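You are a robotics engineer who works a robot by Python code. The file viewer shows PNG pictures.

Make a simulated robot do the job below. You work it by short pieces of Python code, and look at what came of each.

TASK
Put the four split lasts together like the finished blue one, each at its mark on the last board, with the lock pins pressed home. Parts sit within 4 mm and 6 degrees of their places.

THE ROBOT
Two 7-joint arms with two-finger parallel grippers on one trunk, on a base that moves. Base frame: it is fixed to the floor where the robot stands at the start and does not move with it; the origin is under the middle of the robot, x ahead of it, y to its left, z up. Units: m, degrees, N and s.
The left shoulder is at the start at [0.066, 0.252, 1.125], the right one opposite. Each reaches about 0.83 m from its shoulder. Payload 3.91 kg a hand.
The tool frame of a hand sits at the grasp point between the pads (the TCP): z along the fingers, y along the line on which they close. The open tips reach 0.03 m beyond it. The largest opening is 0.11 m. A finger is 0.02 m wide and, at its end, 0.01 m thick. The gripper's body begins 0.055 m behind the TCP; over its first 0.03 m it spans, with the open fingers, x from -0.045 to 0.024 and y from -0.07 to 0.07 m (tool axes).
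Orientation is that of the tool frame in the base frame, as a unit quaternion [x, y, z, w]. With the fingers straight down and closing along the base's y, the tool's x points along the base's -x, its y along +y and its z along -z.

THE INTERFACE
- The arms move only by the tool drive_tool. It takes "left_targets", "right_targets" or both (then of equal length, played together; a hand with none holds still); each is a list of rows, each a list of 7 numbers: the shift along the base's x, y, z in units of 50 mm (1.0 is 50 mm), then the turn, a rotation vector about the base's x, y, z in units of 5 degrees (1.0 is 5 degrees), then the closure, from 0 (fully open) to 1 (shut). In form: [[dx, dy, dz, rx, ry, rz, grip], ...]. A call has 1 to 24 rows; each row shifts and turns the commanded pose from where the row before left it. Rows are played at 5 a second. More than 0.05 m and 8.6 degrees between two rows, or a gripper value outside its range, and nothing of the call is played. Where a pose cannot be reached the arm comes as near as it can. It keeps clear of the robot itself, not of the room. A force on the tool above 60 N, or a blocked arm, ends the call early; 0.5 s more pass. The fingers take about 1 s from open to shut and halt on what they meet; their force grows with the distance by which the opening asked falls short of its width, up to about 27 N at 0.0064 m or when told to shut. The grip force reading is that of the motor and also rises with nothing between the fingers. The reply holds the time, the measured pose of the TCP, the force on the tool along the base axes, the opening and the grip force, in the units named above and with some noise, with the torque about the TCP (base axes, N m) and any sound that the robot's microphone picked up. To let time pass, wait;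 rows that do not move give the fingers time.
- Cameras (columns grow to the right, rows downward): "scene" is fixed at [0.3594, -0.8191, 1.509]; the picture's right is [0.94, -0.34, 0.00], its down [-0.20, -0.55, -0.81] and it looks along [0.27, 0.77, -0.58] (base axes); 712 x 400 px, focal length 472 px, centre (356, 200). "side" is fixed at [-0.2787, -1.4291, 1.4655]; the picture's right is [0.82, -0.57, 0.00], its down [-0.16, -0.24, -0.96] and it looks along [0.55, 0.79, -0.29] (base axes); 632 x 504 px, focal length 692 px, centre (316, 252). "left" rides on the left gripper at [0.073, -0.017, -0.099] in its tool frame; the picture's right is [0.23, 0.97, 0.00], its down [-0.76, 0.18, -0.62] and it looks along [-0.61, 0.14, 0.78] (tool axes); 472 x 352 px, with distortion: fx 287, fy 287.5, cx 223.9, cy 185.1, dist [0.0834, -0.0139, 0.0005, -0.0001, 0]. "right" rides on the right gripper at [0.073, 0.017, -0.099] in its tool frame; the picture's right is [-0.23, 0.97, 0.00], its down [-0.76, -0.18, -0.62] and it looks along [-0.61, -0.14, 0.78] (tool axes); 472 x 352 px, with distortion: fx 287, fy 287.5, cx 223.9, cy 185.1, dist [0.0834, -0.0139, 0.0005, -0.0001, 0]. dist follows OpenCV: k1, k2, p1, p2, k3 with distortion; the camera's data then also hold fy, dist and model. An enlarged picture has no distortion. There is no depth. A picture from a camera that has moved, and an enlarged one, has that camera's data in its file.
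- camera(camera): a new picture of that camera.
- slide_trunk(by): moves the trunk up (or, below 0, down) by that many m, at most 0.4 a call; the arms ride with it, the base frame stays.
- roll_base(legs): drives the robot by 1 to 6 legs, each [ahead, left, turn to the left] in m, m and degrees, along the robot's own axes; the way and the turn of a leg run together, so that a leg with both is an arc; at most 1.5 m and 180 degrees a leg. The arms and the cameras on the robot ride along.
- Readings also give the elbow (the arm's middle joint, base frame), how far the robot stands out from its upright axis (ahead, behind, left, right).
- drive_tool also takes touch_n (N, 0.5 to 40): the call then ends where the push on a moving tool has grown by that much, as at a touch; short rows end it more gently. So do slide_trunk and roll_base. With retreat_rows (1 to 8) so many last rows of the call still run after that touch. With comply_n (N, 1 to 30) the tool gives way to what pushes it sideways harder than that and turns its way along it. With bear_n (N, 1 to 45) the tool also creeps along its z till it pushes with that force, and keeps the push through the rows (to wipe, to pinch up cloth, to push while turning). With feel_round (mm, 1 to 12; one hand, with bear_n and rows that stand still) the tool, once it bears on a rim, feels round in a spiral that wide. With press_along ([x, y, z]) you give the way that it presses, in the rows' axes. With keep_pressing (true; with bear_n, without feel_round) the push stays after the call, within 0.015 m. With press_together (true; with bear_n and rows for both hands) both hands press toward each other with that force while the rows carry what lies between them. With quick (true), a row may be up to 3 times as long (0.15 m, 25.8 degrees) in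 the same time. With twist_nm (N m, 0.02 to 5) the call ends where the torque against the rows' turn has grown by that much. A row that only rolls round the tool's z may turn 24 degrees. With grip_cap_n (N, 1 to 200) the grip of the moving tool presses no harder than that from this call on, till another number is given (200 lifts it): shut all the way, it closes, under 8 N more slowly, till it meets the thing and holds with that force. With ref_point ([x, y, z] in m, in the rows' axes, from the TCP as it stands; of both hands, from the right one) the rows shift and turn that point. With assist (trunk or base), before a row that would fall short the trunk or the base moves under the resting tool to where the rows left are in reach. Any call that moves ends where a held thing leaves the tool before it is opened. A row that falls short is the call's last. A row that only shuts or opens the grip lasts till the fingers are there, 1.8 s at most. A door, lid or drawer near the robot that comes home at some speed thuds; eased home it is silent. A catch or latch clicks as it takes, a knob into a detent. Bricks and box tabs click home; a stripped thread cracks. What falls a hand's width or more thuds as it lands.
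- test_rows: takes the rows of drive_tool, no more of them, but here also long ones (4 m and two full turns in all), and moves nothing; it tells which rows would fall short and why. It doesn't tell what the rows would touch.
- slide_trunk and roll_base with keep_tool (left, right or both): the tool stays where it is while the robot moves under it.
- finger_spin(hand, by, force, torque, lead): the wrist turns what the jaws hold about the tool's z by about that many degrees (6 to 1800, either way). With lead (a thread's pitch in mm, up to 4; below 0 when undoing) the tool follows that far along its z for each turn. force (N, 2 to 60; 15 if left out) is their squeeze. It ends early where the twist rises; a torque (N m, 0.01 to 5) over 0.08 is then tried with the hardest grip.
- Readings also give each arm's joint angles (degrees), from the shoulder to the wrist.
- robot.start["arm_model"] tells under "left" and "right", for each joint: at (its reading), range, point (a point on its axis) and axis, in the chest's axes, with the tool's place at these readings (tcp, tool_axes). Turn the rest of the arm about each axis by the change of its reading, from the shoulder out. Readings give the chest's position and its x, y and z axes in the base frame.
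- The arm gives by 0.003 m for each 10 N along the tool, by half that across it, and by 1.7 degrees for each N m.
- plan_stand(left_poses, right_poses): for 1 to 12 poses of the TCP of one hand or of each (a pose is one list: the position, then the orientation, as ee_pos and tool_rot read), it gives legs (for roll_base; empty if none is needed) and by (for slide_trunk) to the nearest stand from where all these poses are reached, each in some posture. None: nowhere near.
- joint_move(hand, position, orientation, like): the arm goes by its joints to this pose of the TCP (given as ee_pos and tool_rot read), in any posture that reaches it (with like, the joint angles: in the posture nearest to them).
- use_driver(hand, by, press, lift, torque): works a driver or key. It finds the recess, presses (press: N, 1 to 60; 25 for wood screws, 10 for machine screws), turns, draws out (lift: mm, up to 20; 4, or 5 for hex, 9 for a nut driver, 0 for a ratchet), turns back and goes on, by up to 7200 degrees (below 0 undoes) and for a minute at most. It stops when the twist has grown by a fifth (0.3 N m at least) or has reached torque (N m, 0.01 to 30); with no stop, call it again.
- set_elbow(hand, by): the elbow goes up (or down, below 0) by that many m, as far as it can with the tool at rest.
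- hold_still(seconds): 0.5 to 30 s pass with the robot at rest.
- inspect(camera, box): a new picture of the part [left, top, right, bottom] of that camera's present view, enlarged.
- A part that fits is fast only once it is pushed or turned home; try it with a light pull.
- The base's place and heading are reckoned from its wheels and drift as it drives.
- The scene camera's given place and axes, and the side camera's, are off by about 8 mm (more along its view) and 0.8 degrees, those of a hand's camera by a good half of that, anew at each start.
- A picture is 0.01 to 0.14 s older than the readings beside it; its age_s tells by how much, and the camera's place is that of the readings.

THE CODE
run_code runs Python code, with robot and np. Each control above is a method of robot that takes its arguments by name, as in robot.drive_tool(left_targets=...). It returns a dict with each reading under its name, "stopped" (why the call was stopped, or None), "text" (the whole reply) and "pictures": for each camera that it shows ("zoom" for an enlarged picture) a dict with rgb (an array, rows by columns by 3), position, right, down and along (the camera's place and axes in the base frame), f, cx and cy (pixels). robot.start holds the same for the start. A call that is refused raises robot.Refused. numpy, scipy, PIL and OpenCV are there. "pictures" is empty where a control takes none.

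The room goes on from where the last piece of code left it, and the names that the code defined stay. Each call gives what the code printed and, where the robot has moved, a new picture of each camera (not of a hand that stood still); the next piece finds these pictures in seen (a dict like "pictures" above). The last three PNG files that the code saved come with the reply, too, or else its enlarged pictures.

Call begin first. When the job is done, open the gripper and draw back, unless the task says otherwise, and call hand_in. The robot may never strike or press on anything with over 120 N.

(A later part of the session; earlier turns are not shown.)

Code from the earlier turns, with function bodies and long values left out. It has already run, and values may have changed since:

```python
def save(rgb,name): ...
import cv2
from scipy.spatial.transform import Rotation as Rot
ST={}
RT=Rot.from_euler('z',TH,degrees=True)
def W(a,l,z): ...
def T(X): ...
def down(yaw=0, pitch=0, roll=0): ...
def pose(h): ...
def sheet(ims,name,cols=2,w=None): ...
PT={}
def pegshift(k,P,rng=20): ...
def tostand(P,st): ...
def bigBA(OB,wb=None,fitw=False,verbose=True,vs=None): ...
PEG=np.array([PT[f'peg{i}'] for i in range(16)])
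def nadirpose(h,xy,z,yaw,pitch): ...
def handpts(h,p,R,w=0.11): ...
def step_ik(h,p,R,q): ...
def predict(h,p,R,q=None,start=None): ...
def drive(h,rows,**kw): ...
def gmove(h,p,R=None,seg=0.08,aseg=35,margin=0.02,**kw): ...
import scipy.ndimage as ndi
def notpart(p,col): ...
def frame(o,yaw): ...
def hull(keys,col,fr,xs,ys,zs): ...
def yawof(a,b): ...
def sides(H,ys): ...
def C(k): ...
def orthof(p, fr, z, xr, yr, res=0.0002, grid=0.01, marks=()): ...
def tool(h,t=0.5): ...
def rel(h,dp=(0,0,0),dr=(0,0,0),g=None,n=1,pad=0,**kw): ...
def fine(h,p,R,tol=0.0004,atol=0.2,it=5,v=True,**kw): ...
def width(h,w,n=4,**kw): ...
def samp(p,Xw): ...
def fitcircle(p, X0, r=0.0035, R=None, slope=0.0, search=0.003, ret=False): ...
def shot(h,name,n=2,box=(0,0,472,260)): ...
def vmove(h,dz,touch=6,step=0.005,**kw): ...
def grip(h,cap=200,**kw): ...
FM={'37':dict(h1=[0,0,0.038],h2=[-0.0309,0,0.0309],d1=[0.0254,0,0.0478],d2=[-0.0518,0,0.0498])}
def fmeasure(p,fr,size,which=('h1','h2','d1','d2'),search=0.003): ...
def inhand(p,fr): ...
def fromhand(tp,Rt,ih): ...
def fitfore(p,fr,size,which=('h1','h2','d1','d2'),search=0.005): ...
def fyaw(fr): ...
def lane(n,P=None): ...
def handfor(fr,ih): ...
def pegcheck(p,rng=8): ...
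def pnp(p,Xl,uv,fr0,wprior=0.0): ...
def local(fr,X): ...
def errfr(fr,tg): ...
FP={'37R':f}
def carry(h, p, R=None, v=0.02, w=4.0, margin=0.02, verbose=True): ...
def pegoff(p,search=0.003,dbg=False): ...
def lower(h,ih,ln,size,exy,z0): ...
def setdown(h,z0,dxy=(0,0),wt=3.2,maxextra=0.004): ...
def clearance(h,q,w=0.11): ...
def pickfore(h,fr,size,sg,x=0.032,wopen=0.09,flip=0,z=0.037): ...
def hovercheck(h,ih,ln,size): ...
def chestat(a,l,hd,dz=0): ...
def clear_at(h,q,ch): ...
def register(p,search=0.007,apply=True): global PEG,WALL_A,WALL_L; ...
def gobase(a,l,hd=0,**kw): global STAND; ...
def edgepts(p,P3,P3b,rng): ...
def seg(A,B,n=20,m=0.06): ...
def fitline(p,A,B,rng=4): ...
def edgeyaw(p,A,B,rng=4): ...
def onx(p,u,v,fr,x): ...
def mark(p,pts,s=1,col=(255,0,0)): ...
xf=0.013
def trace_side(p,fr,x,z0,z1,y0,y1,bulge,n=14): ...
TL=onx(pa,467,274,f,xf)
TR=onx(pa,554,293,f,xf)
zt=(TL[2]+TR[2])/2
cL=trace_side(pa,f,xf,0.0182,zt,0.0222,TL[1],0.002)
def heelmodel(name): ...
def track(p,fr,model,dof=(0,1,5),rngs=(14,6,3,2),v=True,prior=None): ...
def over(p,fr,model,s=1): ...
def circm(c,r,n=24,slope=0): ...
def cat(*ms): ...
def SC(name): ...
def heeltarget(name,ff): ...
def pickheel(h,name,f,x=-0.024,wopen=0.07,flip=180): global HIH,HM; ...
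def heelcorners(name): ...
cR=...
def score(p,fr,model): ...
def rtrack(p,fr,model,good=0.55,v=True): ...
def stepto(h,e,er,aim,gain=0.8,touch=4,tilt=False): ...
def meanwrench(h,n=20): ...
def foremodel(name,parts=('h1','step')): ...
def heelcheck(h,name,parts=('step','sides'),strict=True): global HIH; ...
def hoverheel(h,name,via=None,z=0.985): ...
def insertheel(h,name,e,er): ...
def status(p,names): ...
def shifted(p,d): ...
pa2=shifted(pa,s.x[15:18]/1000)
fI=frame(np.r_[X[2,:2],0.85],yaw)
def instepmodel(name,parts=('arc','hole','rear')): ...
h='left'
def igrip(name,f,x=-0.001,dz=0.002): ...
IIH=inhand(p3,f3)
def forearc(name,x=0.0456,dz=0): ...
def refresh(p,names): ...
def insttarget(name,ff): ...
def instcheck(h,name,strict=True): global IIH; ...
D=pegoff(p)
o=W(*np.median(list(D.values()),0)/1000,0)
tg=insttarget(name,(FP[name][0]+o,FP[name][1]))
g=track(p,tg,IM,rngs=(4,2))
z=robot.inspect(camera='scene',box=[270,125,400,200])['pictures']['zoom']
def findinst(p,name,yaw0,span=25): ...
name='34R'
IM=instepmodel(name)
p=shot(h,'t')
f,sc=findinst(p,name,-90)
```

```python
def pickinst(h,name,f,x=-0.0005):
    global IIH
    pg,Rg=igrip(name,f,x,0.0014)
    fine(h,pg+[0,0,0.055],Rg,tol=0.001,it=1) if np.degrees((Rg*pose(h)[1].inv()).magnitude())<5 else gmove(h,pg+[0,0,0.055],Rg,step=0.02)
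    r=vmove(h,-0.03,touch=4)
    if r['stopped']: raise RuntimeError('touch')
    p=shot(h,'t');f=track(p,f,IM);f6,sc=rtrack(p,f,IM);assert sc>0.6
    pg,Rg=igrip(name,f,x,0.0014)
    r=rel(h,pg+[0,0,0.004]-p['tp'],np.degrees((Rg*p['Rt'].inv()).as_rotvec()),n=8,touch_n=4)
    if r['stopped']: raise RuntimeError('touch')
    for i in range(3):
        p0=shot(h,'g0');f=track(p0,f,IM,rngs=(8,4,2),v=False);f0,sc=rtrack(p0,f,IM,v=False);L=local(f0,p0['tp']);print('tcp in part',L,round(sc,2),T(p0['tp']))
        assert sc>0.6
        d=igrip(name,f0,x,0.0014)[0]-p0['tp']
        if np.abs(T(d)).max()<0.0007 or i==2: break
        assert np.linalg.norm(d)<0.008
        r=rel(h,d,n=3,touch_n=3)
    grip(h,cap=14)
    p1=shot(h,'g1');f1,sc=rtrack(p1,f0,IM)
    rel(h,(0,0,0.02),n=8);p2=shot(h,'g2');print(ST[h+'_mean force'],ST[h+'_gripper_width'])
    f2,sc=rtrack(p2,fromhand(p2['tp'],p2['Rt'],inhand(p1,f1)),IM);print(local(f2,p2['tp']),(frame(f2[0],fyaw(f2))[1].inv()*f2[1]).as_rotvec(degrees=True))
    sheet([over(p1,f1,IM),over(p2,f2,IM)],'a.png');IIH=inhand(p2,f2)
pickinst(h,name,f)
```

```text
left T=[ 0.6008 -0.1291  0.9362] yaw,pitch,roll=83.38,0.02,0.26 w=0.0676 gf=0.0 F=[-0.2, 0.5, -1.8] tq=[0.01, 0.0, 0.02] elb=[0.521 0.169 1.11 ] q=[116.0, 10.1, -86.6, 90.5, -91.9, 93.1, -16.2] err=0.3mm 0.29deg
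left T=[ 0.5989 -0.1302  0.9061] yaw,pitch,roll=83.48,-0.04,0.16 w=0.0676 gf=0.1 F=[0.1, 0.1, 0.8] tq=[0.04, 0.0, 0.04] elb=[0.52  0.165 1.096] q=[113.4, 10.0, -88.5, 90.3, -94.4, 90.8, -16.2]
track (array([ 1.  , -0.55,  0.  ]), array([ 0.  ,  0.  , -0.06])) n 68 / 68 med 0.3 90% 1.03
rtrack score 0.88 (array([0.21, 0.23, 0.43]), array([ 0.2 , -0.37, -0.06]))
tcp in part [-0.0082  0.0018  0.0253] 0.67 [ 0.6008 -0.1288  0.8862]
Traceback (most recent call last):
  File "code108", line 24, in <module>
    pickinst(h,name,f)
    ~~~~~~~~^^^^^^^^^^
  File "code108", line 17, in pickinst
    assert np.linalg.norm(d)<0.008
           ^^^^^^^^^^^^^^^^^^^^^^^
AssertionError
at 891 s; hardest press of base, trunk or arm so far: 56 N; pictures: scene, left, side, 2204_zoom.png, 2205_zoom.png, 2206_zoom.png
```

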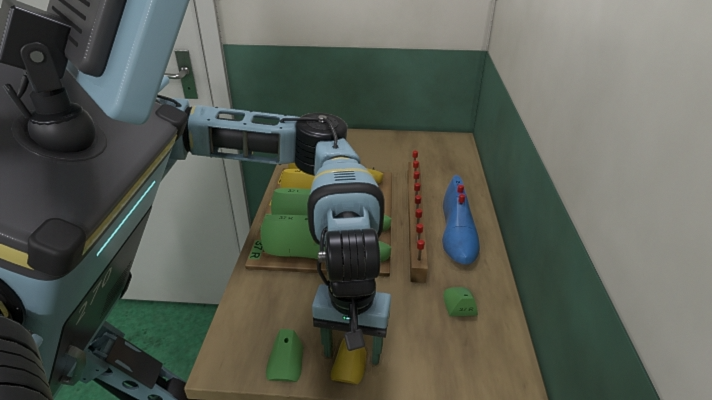

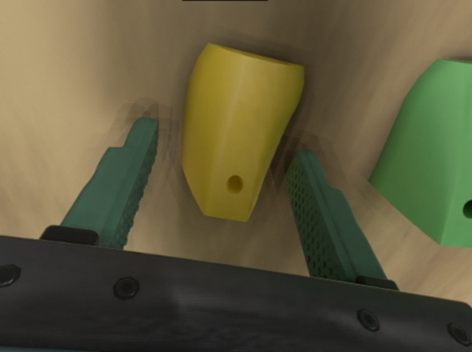

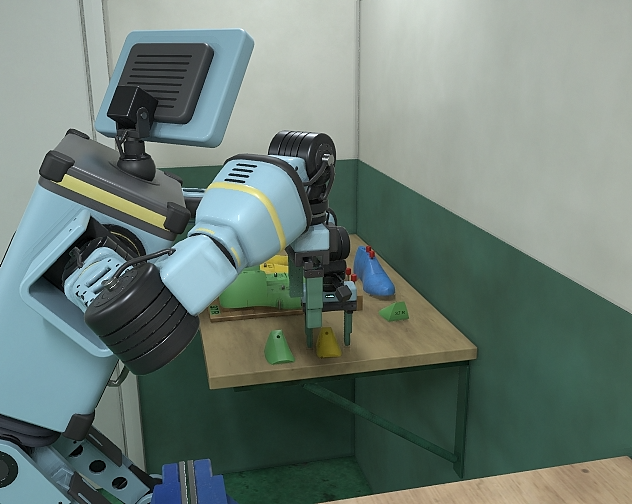

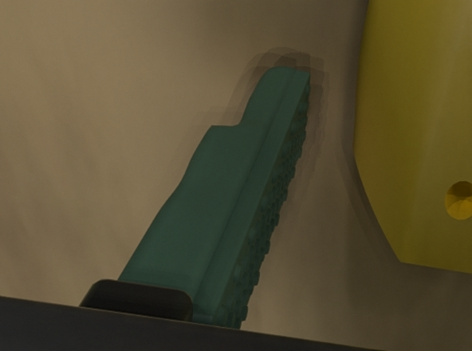

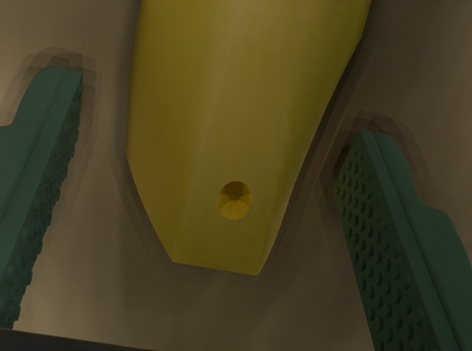

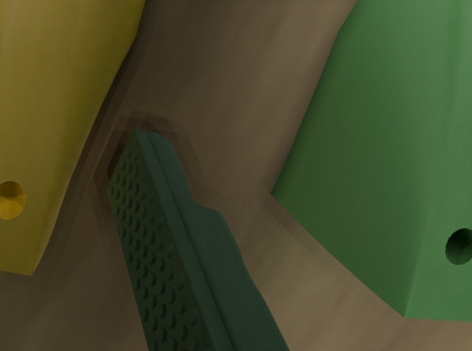

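```python
p0=C('g0');print(cL,cR,TL,TR,zt,xf)
m=instepmodel(name,('hole','rear','bot'));g=track(p0,f,m,rngs=(8,4,2));print(score(p0,g,m))
m=instepmodel(name,('hole','rear','bot','arc'));g6=track(p0,g,m,range(6),rngs=(2,1.5));print(score(p0,g6,m),local(g6,p0['tp']),local(g,p0['tp']))
def trace_base(p,fr,y0):
    xs=np.arange(-0.013,0.0445,0.002);ys=np.arange(y0-0.009,y0+0.009,0.00005);out=[]
    for x in xs:
        c=samp(p,fr[0]+fr[1].apply(np.stack([0*ys+x,ys,0*ys],1))).astype(float);ch=c[:,2]/(c[:,1]+3)
        gq=ndi.gaussian_filter1d(ch,4,order=1);out.append((x,ys[gq.argmax()]))
    return np.array(out)
def trace_rear(p,fr,ya,yb):
    zs=np.arange(0.002,0.039,0.002);out=[]
    for z in zs:
        y0=ya+(yb-ya)*z/0.04;ys=np.arange(y0-0.005,y0+0.007,0.00005)
        c=samp(p,fr[0]+fr[1].apply(np.stack([0*ys-0.0144,ys,0*ys+z],1))).astype(float);ch=c[:,2]/(c[:,1]+3)
        out.append((z,ys[ndi.gaussian_filter1d(ch,4,order=1).argmax()]))
    return np.array(out)
fa=track(pa2,fI,instepmodel('34L'),range(6),v=False)
BL=trace_base(pa2,fa,0.023);BR=trace_base(p0,g6,0.027);RL=trace_rear(pa2,fa,0.0215,0.0086);RR=trace_rear(p0,g6,0.026,0.0109)
for A in(BL,BR,RL,RR): print((A*1000).round(1).tolist())
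save(over(p0,g6,m,2),'a.png')
```

```text
[ 2.0936 -3.3754 -0.0189  0.0237] [-1.0588  3.9368  0.0335 -0.0293] [0.013  0.0087 0.0652] [ 0.013  -0.0106  0.0652] 0.06520193596081202 0.013
track (array([-0.45, -0.99,  0.  ]), array([0. , 0. , 3.3])) n 48 / 54 med 0.5 90% 1.7
0.5421129114165241
track (array([ 0.47, -1.54,  1.16]), array([-3.03,  0.71, -0.42])) n 59 / 84 med 0.14 90% 0.83
0.5581074169336636 [-0.0011  0.0035  0.0353] [-0.0002  0.0038  0.0362]
[[-13.0, 21.7], [-11.0, 21.8], [-9.0, 22.0], [-7.0, 22.0], [-5.0, 22.0], [-3.0, 22.2], [-1.0, 22.4], [1.0, 22.5], [3.0, 22.7], [5.0, 22.8], [7.0, 23.0], [9.0, 23.2], [11.0, 23.3], [13.0, 23.5], [15.0, 23.7], [17.0, 23.8], [19.0, 24.0], [21.0, 24.1], [23.0, 24.3], [25.0, 24.5], [27.0, 24.6], [29.0, 24.8], [31.0, 24.8], [33.0, 24.6], [35.0, 24.2], [37.0, 23.8], [39.0, 23.3], [41.0, 22.4], [43.0, 21.5]]
[[-13.0, 28.8], [-11.0, 28.8], [-9.0, 28.8], [-7.0, 28.9], [-5.0, 28.9], [-3.0, 29.0], [-1.0, 29.1], [1.0, 29.2], [3.0, 29.3], [5.0, 29.4], [7.0, 29.4], [9.0, 29.4], [11.0, 29.4], [13.0, 29.4], [15.0, 29.3], [17.0, 29.2], [19.0, 29.1], [21.0, 29.0], [23.0, 28.8], [25.0, 28.6], [27.0, 28.4], [29.0, 28.2], [31.0, 27.9], [33.0, 27.4], [35.0, 26.7], [37.0, 26.1], [39.0, 25.5], [41.0, 24.6], [43.0, 23.5]]
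[[2.0, 21.0], [4.0, 20.6], [6.0, 20.2], [8.0, 19.8], [10.0, 19.4], [12.0, 18.9], [14.0, 18.2], [16.0, 17.7], [18.0, 17.1], [20.0, 16.4], [22.0, 15.7], [24.0, 15.0], [26.0, 14.2], [28.0, 13.5], [30.0, 12.9], [32.0, 12.1], [34.0, 11.3], [36.0, 10.4], [38.0, 9.6]]
[[2.0, 28.0], [4.0, 27.6], [6.0, 27.0], [8.0, 26.3], [10.0, 25.6], [12.0, 24.9], [14.0, 24.1], [16.0, 23.4], [18.0, 22.6], [20.0, 21.7], [22.0, 20.7], [24.0, 19.8], [26.0, 18.9], [28.0, 17.9], [30.0, 17.0], [32.0, 16.0], [34.0, 14.9], [36.0, 13.9], [38.0, 12.7]]
at 891 s; hardest press of base, trunk or arm so far: 56 N; pictures: a.png
```

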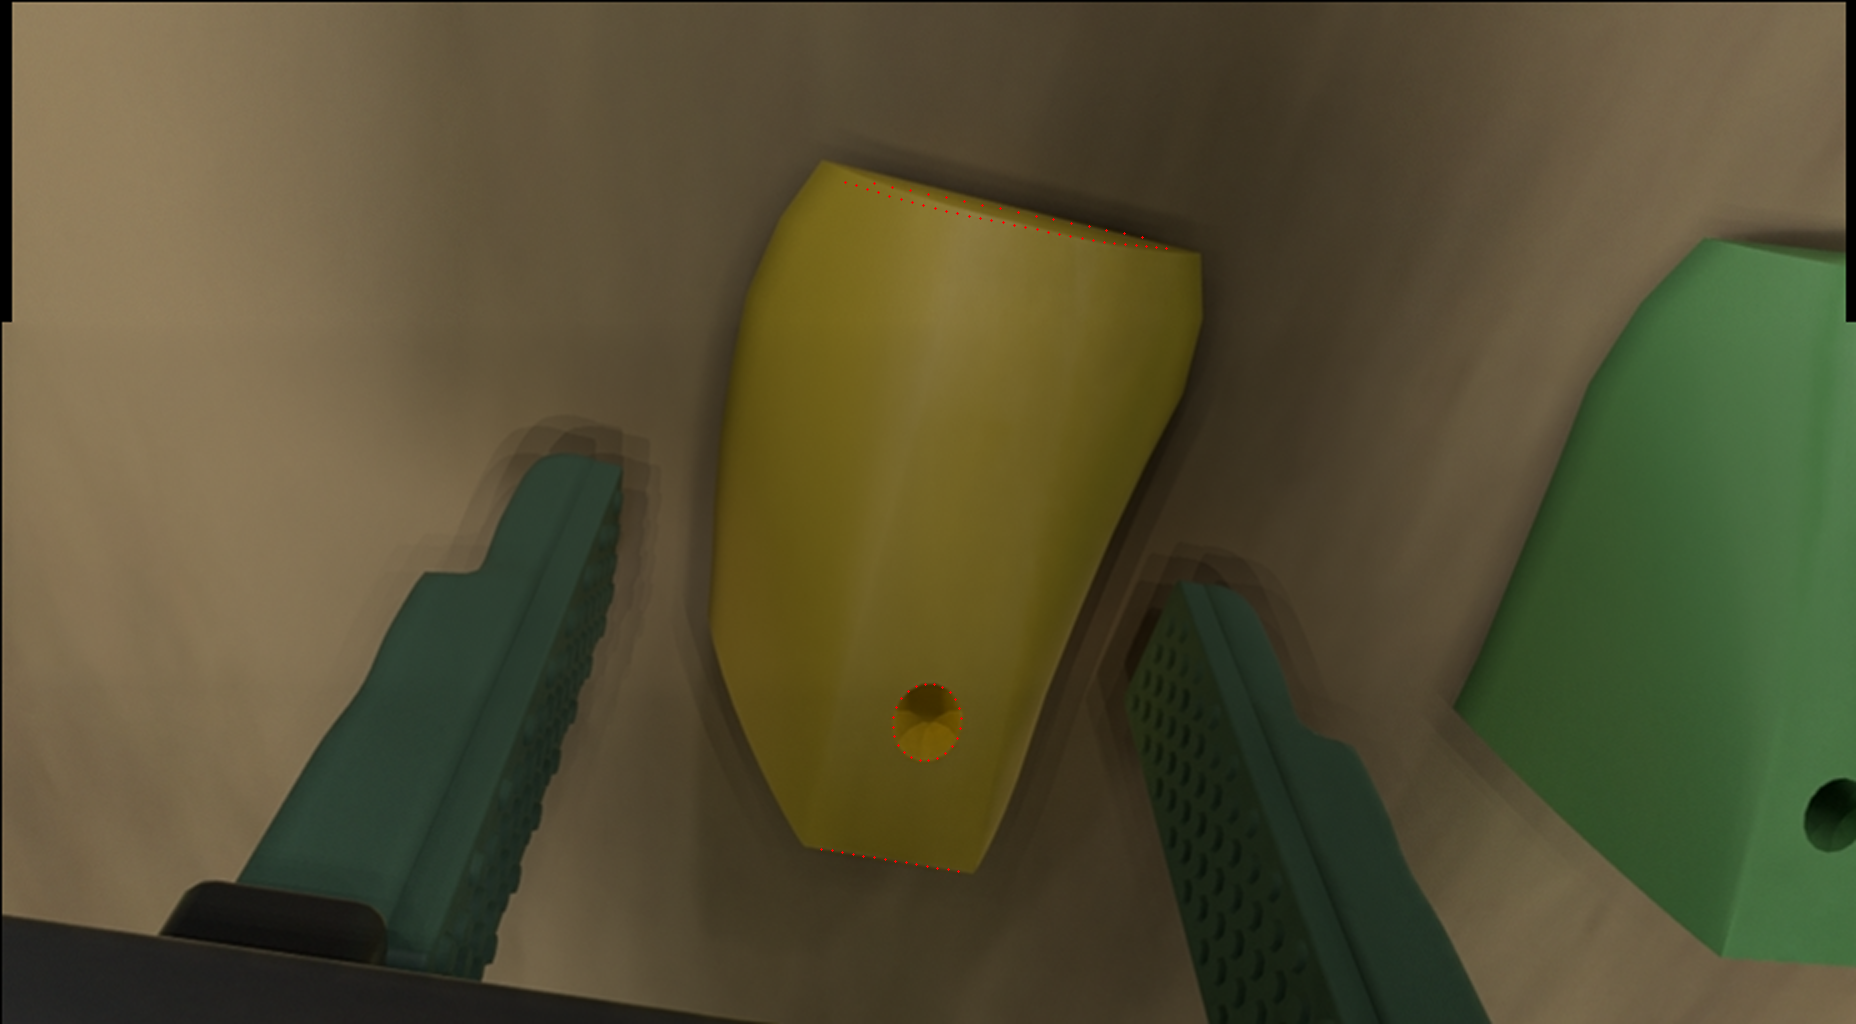

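```python
g=pnp(p0,[[.0453,.0219,0],[.0453,-.0204,0],[0,0,.033],[-.0144,.0109,.0402],[-.0144,-.0086,.0402]],[(410.75,79.75),(600.25,126.75),(463.25,360.75),(401.75,422.75),(486.75,436.25)],f)
g6=track(p0,g,m,range(6),rngs=(1.5,1.5));print(score(p0,g6,m),local(g6,p0['tp']),(RT.inv()*g6[1]).as_euler('ZYX',degrees=True))
BR=trace_base(p0,g6,0.027);RR=trace_rear(p0,g6,0.026,0.0109)
for A in(BR,RR): print((A*1000).round(1).tolist())
_im0=instepmodel
def instepmodel(name,parts=('arc','hole','rear','bot','base','rside')):
    s=1/0.909 if name[:2]=='37' else 1.0;B,Rr=(BL,RL) if name[2]=='L' else (BR,RR);ms=[]
    rest=[k for k in parts if k not in('base','rside')]
    if rest: ms.append(_im0(name,rest))
    if 'base' in parts:
        x=np.linspace(0.014,0.042,15);fy=lambda x:np.interp(x,B[:,0],B[:,1]);ms.append((np.stack([x,fy(x),0*x],1)*s,np.stack([x+5e-4,fy(x+5e-4),0*x],1)*s))
    if 'rside' in parts:
        z=np.linspace(0.012,0.037,14);c=np.polyfit(Rr[:,0],Rr[:,1],3);ms.append((np.stack([0*z-0.0144,np.polyval(c,z),z],1)*s,np.stack([0*z-0.0144,np.polyval(c,z+5e-4),z+5e-4],1)*s))
    return cat(*ms)
IM=instepmodel(name)
g=track(p0,(g6[0]+W(0.001,0.001,0.0005),g6[1]*Rot.from_rotvec([0,0,0.02])),IM,range(6),rngs=(8,4,2));print(errfr(g,g6),score(p0,g,IM))
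save(over(p0,g,IM,2),'a.png')
```

```text
pnp shift mm [ 0.58 -0.76  1.32] rot deg [ 0.33  0.05 -0.07] res [0.3 0.5 1.1 0.4 0.2]
track (array([0.05, 0.08, 0.09]), array([-0.33, -0.01, -0.01])) n 84 / 84 med 0.06 90% 0.23
0.9649432337428332 [-0.0015  0.0035  0.0348] [-96.5487   0.042   -0.0052]
[[-13.0, 26.3], [-11.0, 26.4], [-9.0, 26.5], [-7.0, 26.6], [-5.0, 26.8], [-3.0, 27.0], [-1.0, 27.2], [1.0, 27.4], [3.0, 27.6], [5.0, 27.7], [7.0, 27.8], [9.0, 27.9], [11.0, 28.1], [13.0, 28.1], [15.0, 28.1], [17.0, 28.1], [19.0, 28.1], [21.0, 28.1], [23.0, 27.9], [25.0, 27.9], [27.0, 27.7], [29.0, 27.6], [31.0, 27.2], [33.0, 26.8], [35.0, 26.2], [37.0, 25.7], [39.0, 25.1], [41.0, 24.2], [43.0, 23.2]]
[[2.0, 25.6], [4.0, 25.3], [6.0, 24.8], [8.0, 24.3], [10.0, 23.7], [12.0, 23.2], [14.0, 22.5], [16.0, 21.8], [18.0, 21.1], [20.0, 20.3], [22.0, 19.6], [24.0, 18.8], [26.0, 17.8], [28.0, 16.3], [30.0, 16.1], [32.0, 15.2], [34.0, 14.3], [36.0, 13.3], [38.0, 12.2]]
track (array([ 1.14, -1.12, -0.64]), array([-0.26, -0.33, -0.96])) n 113 / 113 med 0.14 90% 0.51
(array([ 0.05, -0.21, -0.14]), array([-0.26, -0.33,  0.19])) 0.9063801679919777
at 891 s; hardest press of base, trunk or arm so far: 56 N; pictures: a.png
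```

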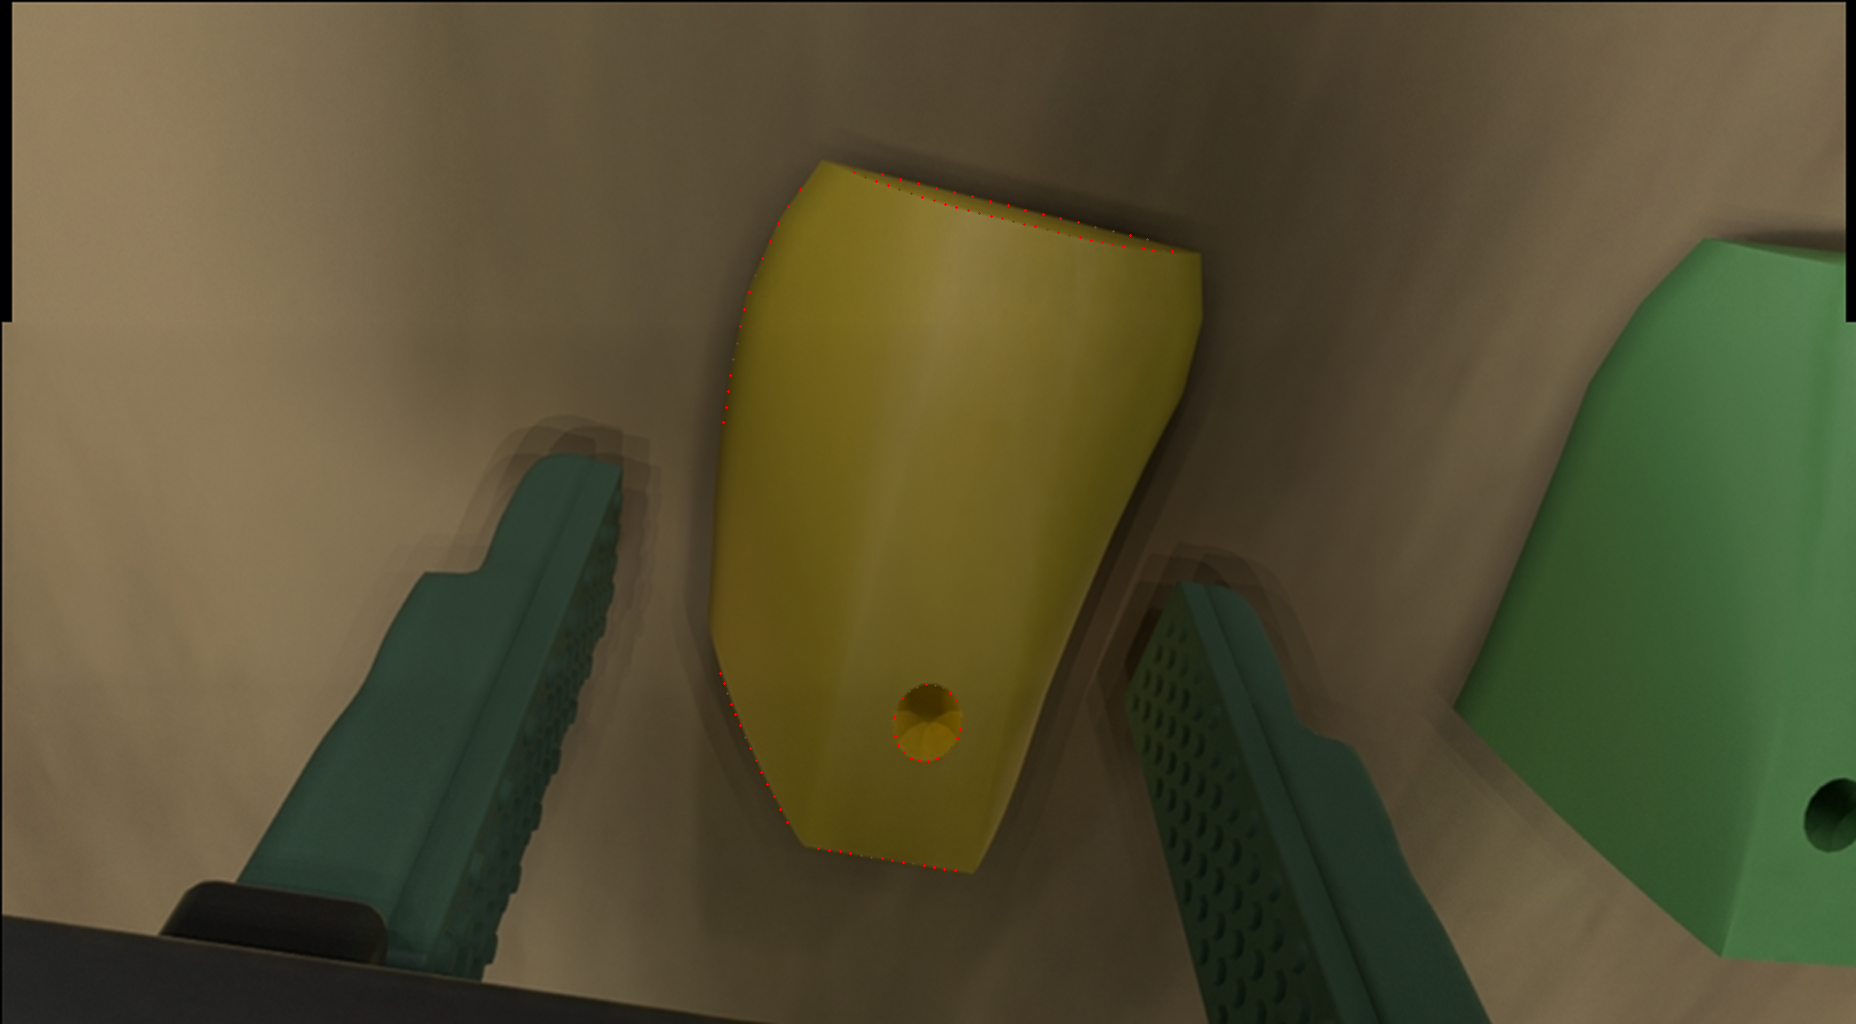

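```python
def itrack(p,fr,model=None,wide=True,v=False):
    model=IM if model is None else model
    g=track(p,fr,model,range(6),rngs=(2,1.5),v=False,prior=0.02);best=(score(p,g,model),g)
    if best[0]<0.88 and wide:
        for rn in((5,3,1.5),(10,5,2.5,1.5)):
            for dz in(0,1.2,-1.2):
                g=track(p,(fr[0]+[0,0,dz/1000],fr[1]),model,(0,1),rngs=rn,v=False);g=track(p,g,model,range(6),rngs=(2.5,1.5),v=False,prior=0.02);s=score(p,g,model)
                if s>best[0]: best=(s,g)
    if v: print('itrack',round(best[0],2),*errfr(best[1],fr))
    return best[1],best[0]
def pickinst2(h,name,f,x=-0.0005):
    global IIH
    for i in range(3):
        p0=shot(h,'g0');f0,sc=itrack(p0,f,v=True);L=local(f0,p0['tp']);print('tcp in part',L,T(p0['tp']))
        assert sc>0.7
        f=(f0[0],frame(f0[0],fyaw(f0))[1])
        d=igrip(name,f0,x,0.0014)[0]-p0['tp']
        if np.abs(T(d)).max()<0.0007 or i==2: break
        assert np.linalg.norm(d)<0.008
        r=rel(h,d,n=3,touch_n=3)
    grip(h,cap=14)
    p1=shot(h,'g1');f1,sc=itrack(p1,f0,v=True)
    rel(h,(0,0,0.02),n=8);p2=shot(h,'g2');print(ST[h+'_mean force'],ST[h+'_gripper_width'])
    f2,sc=itrack(p2,fromhand(p2['tp'],p2['Rt'],inhand(p1,f1)),v=True);print(local(f2,p2['tp']),(frame(f2[0],fyaw(f2))[1].inv()*f2[1]).as_rotvec(degrees=True))
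    sheet([over(p1,f1,IM),over(p2,f2,IM)],'a.png');IIH=inhand(p2,f2)
def pickinst(h,name,f,x=-0.0005):
    pg,Rg=igrip(name,f,x,0.0014)
    gmove(h,pg+[0,0,0.055],Rg,step=0.02)
    r=vmove(h,-0.03,touch=4)
    if r['stopped']: raise RuntimeError('touch')
    p=shot(h,'t');f,sc=itrack(p,f,v=True);assert sc>0.7
    f=frame(f[0],fyaw(f));pg,Rg=igrip(name,f,x,0.0014)
    r=rel(h,pg+[0,0,0.004]-p['tp'],np.degrees((Rg*p['Rt'].inv()).as_rotvec()),n=8,touch_n=4)
    if r['stopped']: raise RuntimeError('touch')
    pickinst2(h,name,f,x)
pickinst2(h,name,g6)
```

```text
itrack 0.9 [ 0.02 -0.21 -0.14] [-0.22 -0.35  0.19]
tcp in part [-0.0013  0.0036  0.0351] [ 0.6008 -0.1288  0.8863]
itrack 0.89 [-0.21  0.52 -0.67] [-0.57 -0.21  0.12]
tcp in part [0.0009 0.0029 0.0314] [ 0.6006 -0.1308  0.882 ]
itrack 0.91 [-0.01  0.5   0.92] [-0.31 -0.21 -0.13]
tcp in part [-0.0007  0.0026  0.0315] [ 0.6009 -0.1293  0.883 ]
width 0.048 gf 13.2 F [-0.11, -0.08, -0.05] tq [0.0, -0.01, 0.0]
itrack 0.9 [-0.26  0.76 -1.2 ] [-0.23 -0.07  0.02]
[-0.12, 0.21, -0.78] 0.048
itrack 0.8 [ 0.03  0.11 -0.19] [ 0.3  -0.35 -0.05]
[-0.0012  0.0021  0.0317] [-0.2365 -0.5879 -0.0012]
at 900 s; hardest press of base, trunk or arm so far: 56 N; pictures: scene, left, side, a.png
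```

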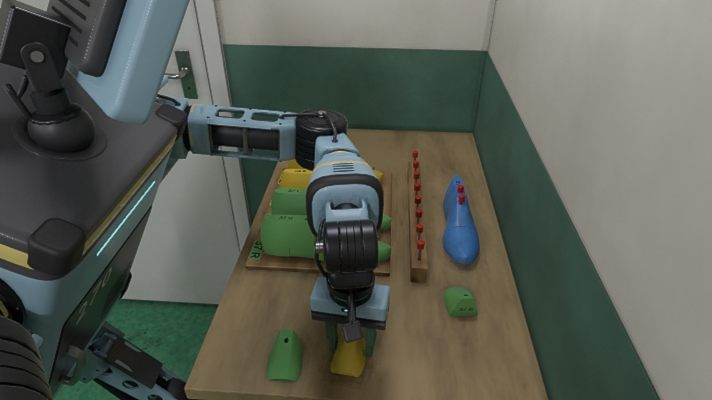

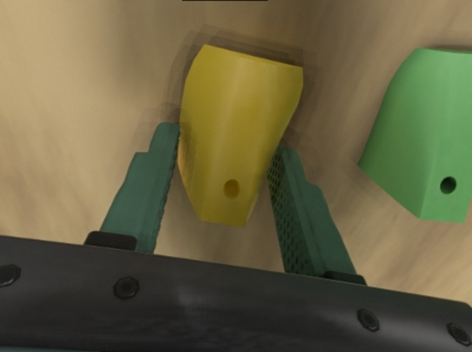

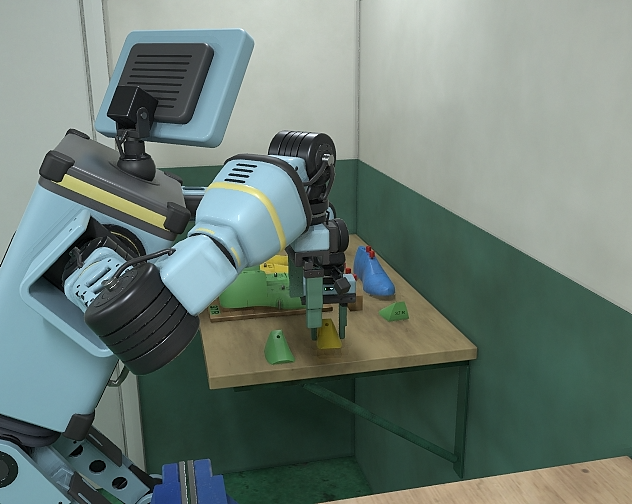

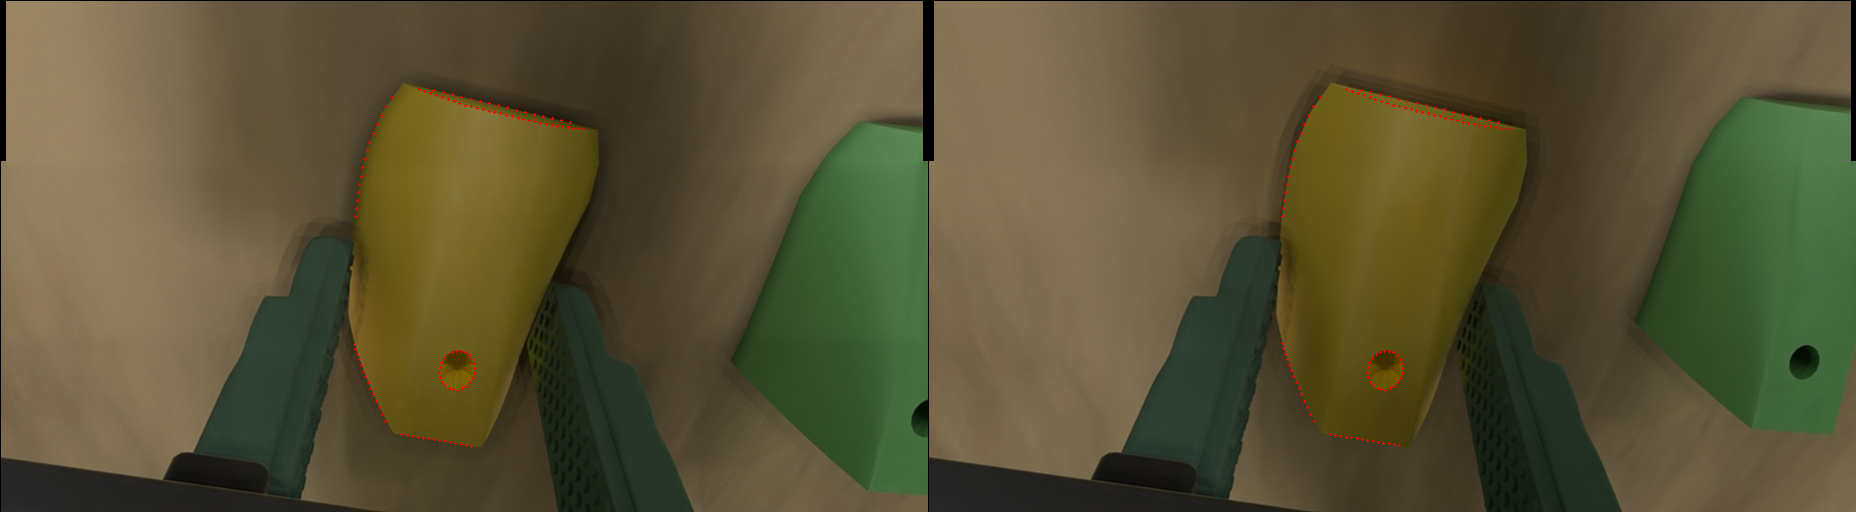

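```python
def instcheck(h,name,strict=True,update=True):
    global IIH
    p=shot(h,'t');f0=fromhand(p['tp'],p['Rt'],IIH)
    mm=instepmodel(name,('arc','hole','rear'));fi,sc=itrack(p,f0,mm,wide=strict)
    slip=errfr(fi,f0)
    if sc<0.6:
        if strict: save(over(p,fi,IM),'a.png');raise RuntimeError(f'poor fit {sc}')
        fi=f0
    elif update and sc>0.9: IIH=inhand(p,fi)
    elif np.abs(slip[0]).max()<0.8: fi=f0
    D=pegoff(p);o=W(*np.median(list(D.values()),0)/1000,0) if D else np.zeros(3)
    ff=(FP[name][0]+o,FP[name][1]);A=forearc(name,x=0.046);fa=track(p,ff,A,dof=(0,1),rngs=(4,2),v=False)
    tg=insttarget(name,ff);dow=np.array([FM[name[:2]]['d1'][0],0,0])
    e=(local(tg,fi[0]+fi[1].apply(dow))-dow)*1000;er=errfr(fi,tg)[1]
    print('  ERR at dowel',e.round(2),'rot',er,'sc',round(sc,2),'slip',*slip,'\n   pegs',{k:v.tolist() for k,v in D.items()},'arc',errfr(fa,ff)[0][:2],round(score(p,fa,A),2),'F',ST[h+'_mean force'],'w',ST[h+'_gripper_width'])
    im=mark(p,np.vstack([fi[0]+fi[1].apply(IM[0]),ff[0]+ff[1].apply(A[0]),PEG+o]),1)
    return im,e,er,fi,ff
def hoverinst(h,name,z=0.975):
    pt,Rt=handfor(insttarget(name,FP[name]),IIH);l=T(pt)[1]
    carry(h,W(0.558,l-0.06,z),down(180),v=0.012,w=3)
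    p=shot(h,'t');refresh(p,[name]);itrack(p,fromhand(p['tp'],p['Rt'],IIH),v=True)
    pt,Rt=handfor(insttarget(name,FP[name]),IIH)
    carry(h,W(T(pt)[0]+0.012,l,z),Rt,v=0.012,w=3)
    carry(h,pt+W(0.004,0,0.025),Rt,v=0.008)
    return instcheck(h,name)
p,R=pose(h);carry(h,W(*T(p)[:2],0.945),v=0.012)
carry(h,W(0.565,-0.03,0.975),down(180),v=0.012,w=3.5)
im,e,er,fi,ff=hoverinst(h,name);save(im,'a.png')
```

```text
left T=[ 0.5989 -0.1297  0.946 ] yaw,pitch,roll=83.13,0.08,-0.31 w=0.048 gf=13.4 F=[1.0, 0.2, -0.5] tq=[-0.01, 0.01, 0.0] elb=[0.52  0.169 1.115] q=[116.6, 10.1, -85.8, 91.1, -91.7, 94.0, -15.9] err=1.5
left T=[ 0.5632 -0.0303  0.9729] yaw,pitch,roll=179.70,0.22,0.04 w=0.048 gf=13.3 F=[0.4, -0.4, -0.2] tq=[-0.03, 0.02, 0.01] elb=[0.496 0.272 1.128] q=[118.4, 27.9, -83.4, 110.3, -87.1, 96.2, 82.3] err=2.8
left T=[0.5573 0.242  0.9742] yaw,pitch,roll=-179.85,-0.18,-0.27 w=0.048 gf=13.6 F=[-0.3, -0.3, -0.4] tq=[0.06, -0.02, -0.01] elb=[0.325 0.446 1.128] q=[118.4, 70.6, -82.3, 117.2, -86.6, 97.1, 46.9] err=2.0
off [ 0.165 -0.98   0.   ] [1, 2, 5, 9]
34R moved [-0.06 -0.08] 0.44 vs lane (array([-0.5 , -0.02,  0.  ]), array([ 0.  ,  0.  , -0.69])) 0.87
itrack 0.88 [-0.05  0.    0.06] [-0.07  0.47 -0.03]
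left T=[0.5256 0.3036 0.976 ] yaw,pitch,roll=178.40,0.84,-0.64 w=0.048 gf=13.6 F=[0.4, 0.5, -0.5] tq=[0.0, 0.02, 0.01] elb=[0.269 0.461 1.125] q=[117.2, 81.1, -80.8, 118.4, -86.2, 98.4, 36.1] err=1.4
left T=[0.5157 0.3059 0.9526] yaw,pitch,roll=178.98,0.86,-0.17 w=0.048 gf=13.8 F=[0.4, -0.2, -0.6] tq=[-0.02, 0.0, 0.01] elb=[0.257 0.466 1.121] q=[114.5, 83.2, -82.0, 120.5, -87.9, 94.8, 36.3] err=2.6
  ERR at dowel [ 3.78  2.34 24.19] rot [-0.36  1.13  0.08] sc 0.98 slip [-0.14  0.14  0.23] [ 0.07  0.99 -0.14] 
   pegs {3: [-0.06, -0.13], 5: [-0.23, 0.18], 6: [-0.23, 0.44]} arc [-0.   -0.48] 0.95 F [0.07, -0.41, -0.39] w 0.048
at 922 s; hardest press of base, trunk or arm so far: 56 N; pictures: scene, left, side, a.png
```

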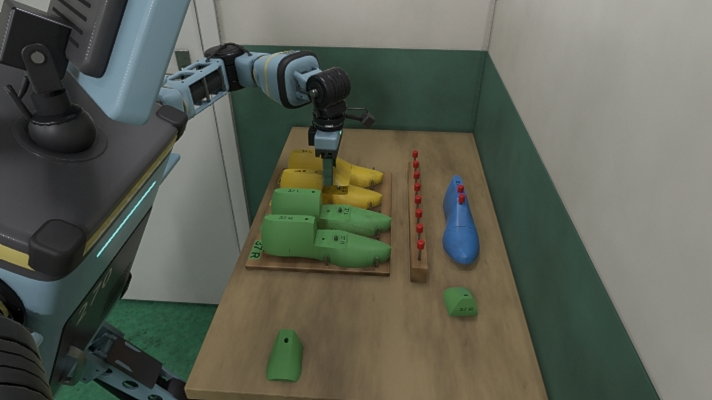

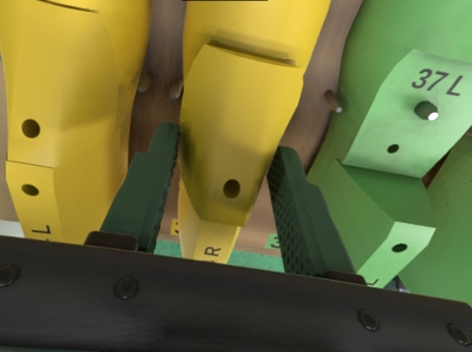

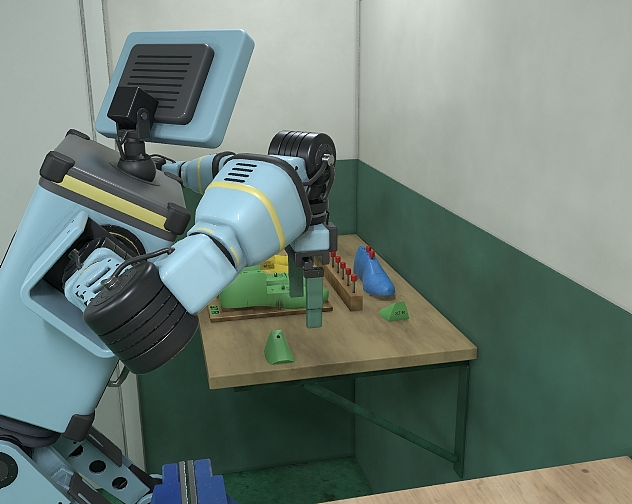

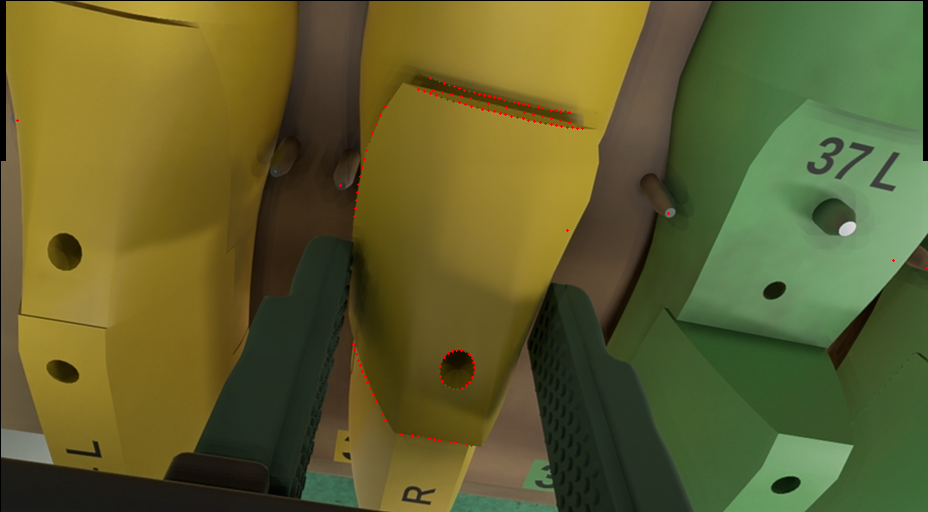

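```python
def insertinst(h,name,e,er):
    r=stepto(h,e,er,[1.2,0,max(19,e[2]-6)],touch=3,tilt=True);im,e,er,fi,ff=instcheck(h,name)
    for aim in ([0.7,0,14.5],[0.4,0,12]):
        if r['stopped']: save(im,'a.png');return False,e,er
        r=stepto(h,e,er,aim,touch=3);im,e,er,fi,ff=instcheck(h,name,update=False)
    for j in range(3):
        if -0.1<e[0]<1.1 and abs(e[1])<0.8 and abs(er[2])<0.5: break
        r=stepto(h,e,er,[0.4,0,11.5],touch=3);im,e,er,fi,ff=instcheck(h,name,update=False)
    else: save(im,'a.png');return False,e,er
    for aim,gain in(([0.3,0,6.5],0.8),([0.2,0,3],0.5)):
        r=stepto(h,e,er*0,aim,gain=gain,touch=3);im,e,er,fi,ff=instcheck(h,name,strict=False,update=False);save(im,'a.png')
        if r['stopped']: return False,e,er
    r=rel(h,(0,0,-(e[2]+2)/1000),n=6,touch_n=4);im,e,er,fi,ff=instcheck(h,name,strict=False,update=False)
    save(cv2.resize(C('t')['rgb'],None,fx=1.5,fy=1.5,interpolation=cv2.INTER_CUBIC),'a.png')
    return True,e,er
okk,e,er=insertinst(h,name,e,er);print(okk)
z=robot.inspect(camera='scene',box=[260,140,400,220])['pictures']['zoom'];save(z['rgb'],'b.png')
```

```text
ERR at dowel [ 1.5   0.52 18.79] rot [-0.25  0.73 -0.01] sc 0.97 slip [-0.01  0.04  0.05] [ 0.05  0.09 -0.02] 
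   pegs {3: [1.01, -1.08], 5: [0.9, -0.9], 6: [0.82, -0.84]} arc [-0.07 -0.4 ] 0.99 F [0.0, 0.09, -0.59] w 0.048
  ERR at dowel [ 0.38 -0.56 15.53] rot [-0.28  0.69 -0.05] sc 0.92 slip [-0.   -0.01  0.02] [-0.03  0.04  0.01] 
   pegs {3: [0.24, -1.05], 5: [0.27, -1.15], 6: [0.17, -1.16]} arc [-0.21 -0.41] 0.99 F [0.3, -0.21, -0.3] w 0.048
  ERR at dowel [ 0.33  0.5  10.85] rot [-0.11  0.18 -0.02] sc 0.97 slip [ 0.02 -0.07 -0.05] [-0.1  -0.07  0.03] 
   pegs {3: [-0.07, -0.76], 4: [-0.13, -1.02], 5: [-0.13, -0.96], 6: [-0.24, -0.98]} arc [-0.22 -0.26] 0.99 F [-0.08, -0.05, -0.16] w 0.048
  ERR at dowel [ 1.  -0.5  8.1] rot [-0.13  0.17 -0.01] sc 0.96 slip [ 0.03 -0.05 -0.05] [-0.07 -0.06  0.02] 
   pegs {3: [-0.27, -1.15], 4: [-0.4, -1.12], 5: [-0.46, -0.73], 6: [-0.58, -0.61]} arc [ 0.05 -0.34] 0.95 F [-0.45, 0.27, -0.63] w 0.048
  ERR at dowel [-0.02 -0.3   2.68] rot [-0.18  0.23 -0.01] sc 0.86 slip [ 0.06  0.01 -0.03] [ 0.02 -0.13 -0.01] 
   pegs {3: [0.89, -0.28], 4: [0.75, -0.17], 5: [0.75, 0.16], 6: [0.63, 0.26]} arc [-0.01 -0.45] 0.98 F [0.31, -0.2, -0.83] w 0.0479
  >> stopped in row 6 (left hand): the force on the tool changed by as much as was asked; the commanded pose now lies on the row's line, as far along as the tool got ["stopped in row 6 (left hand): the force on the tool changed by as much as was asked; the commanded pose now lies on the row's line, as far along as the tool got"]
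  ERR at dowel [-0.01 -0.32  0.69] rot [-0.11  0.24 -0.04] sc 0.96 slip [ 0.12 -0.19 -0.25] [-0.24 -0.51  0.13] 
   pegs {3: [0.52, -0.71], 4: [0.38, -0.68], 5: [0.42, -0.46], 6: [0.29, -0.37]} arc [-0.05 -0.37] 0.97 F [-0.52, -0.35, 0.88] w 0.0479
True
at 931 s; hardest press of base, trunk or arm so far: 56 N; pictures: scene, left, side, a.png, b.png
```

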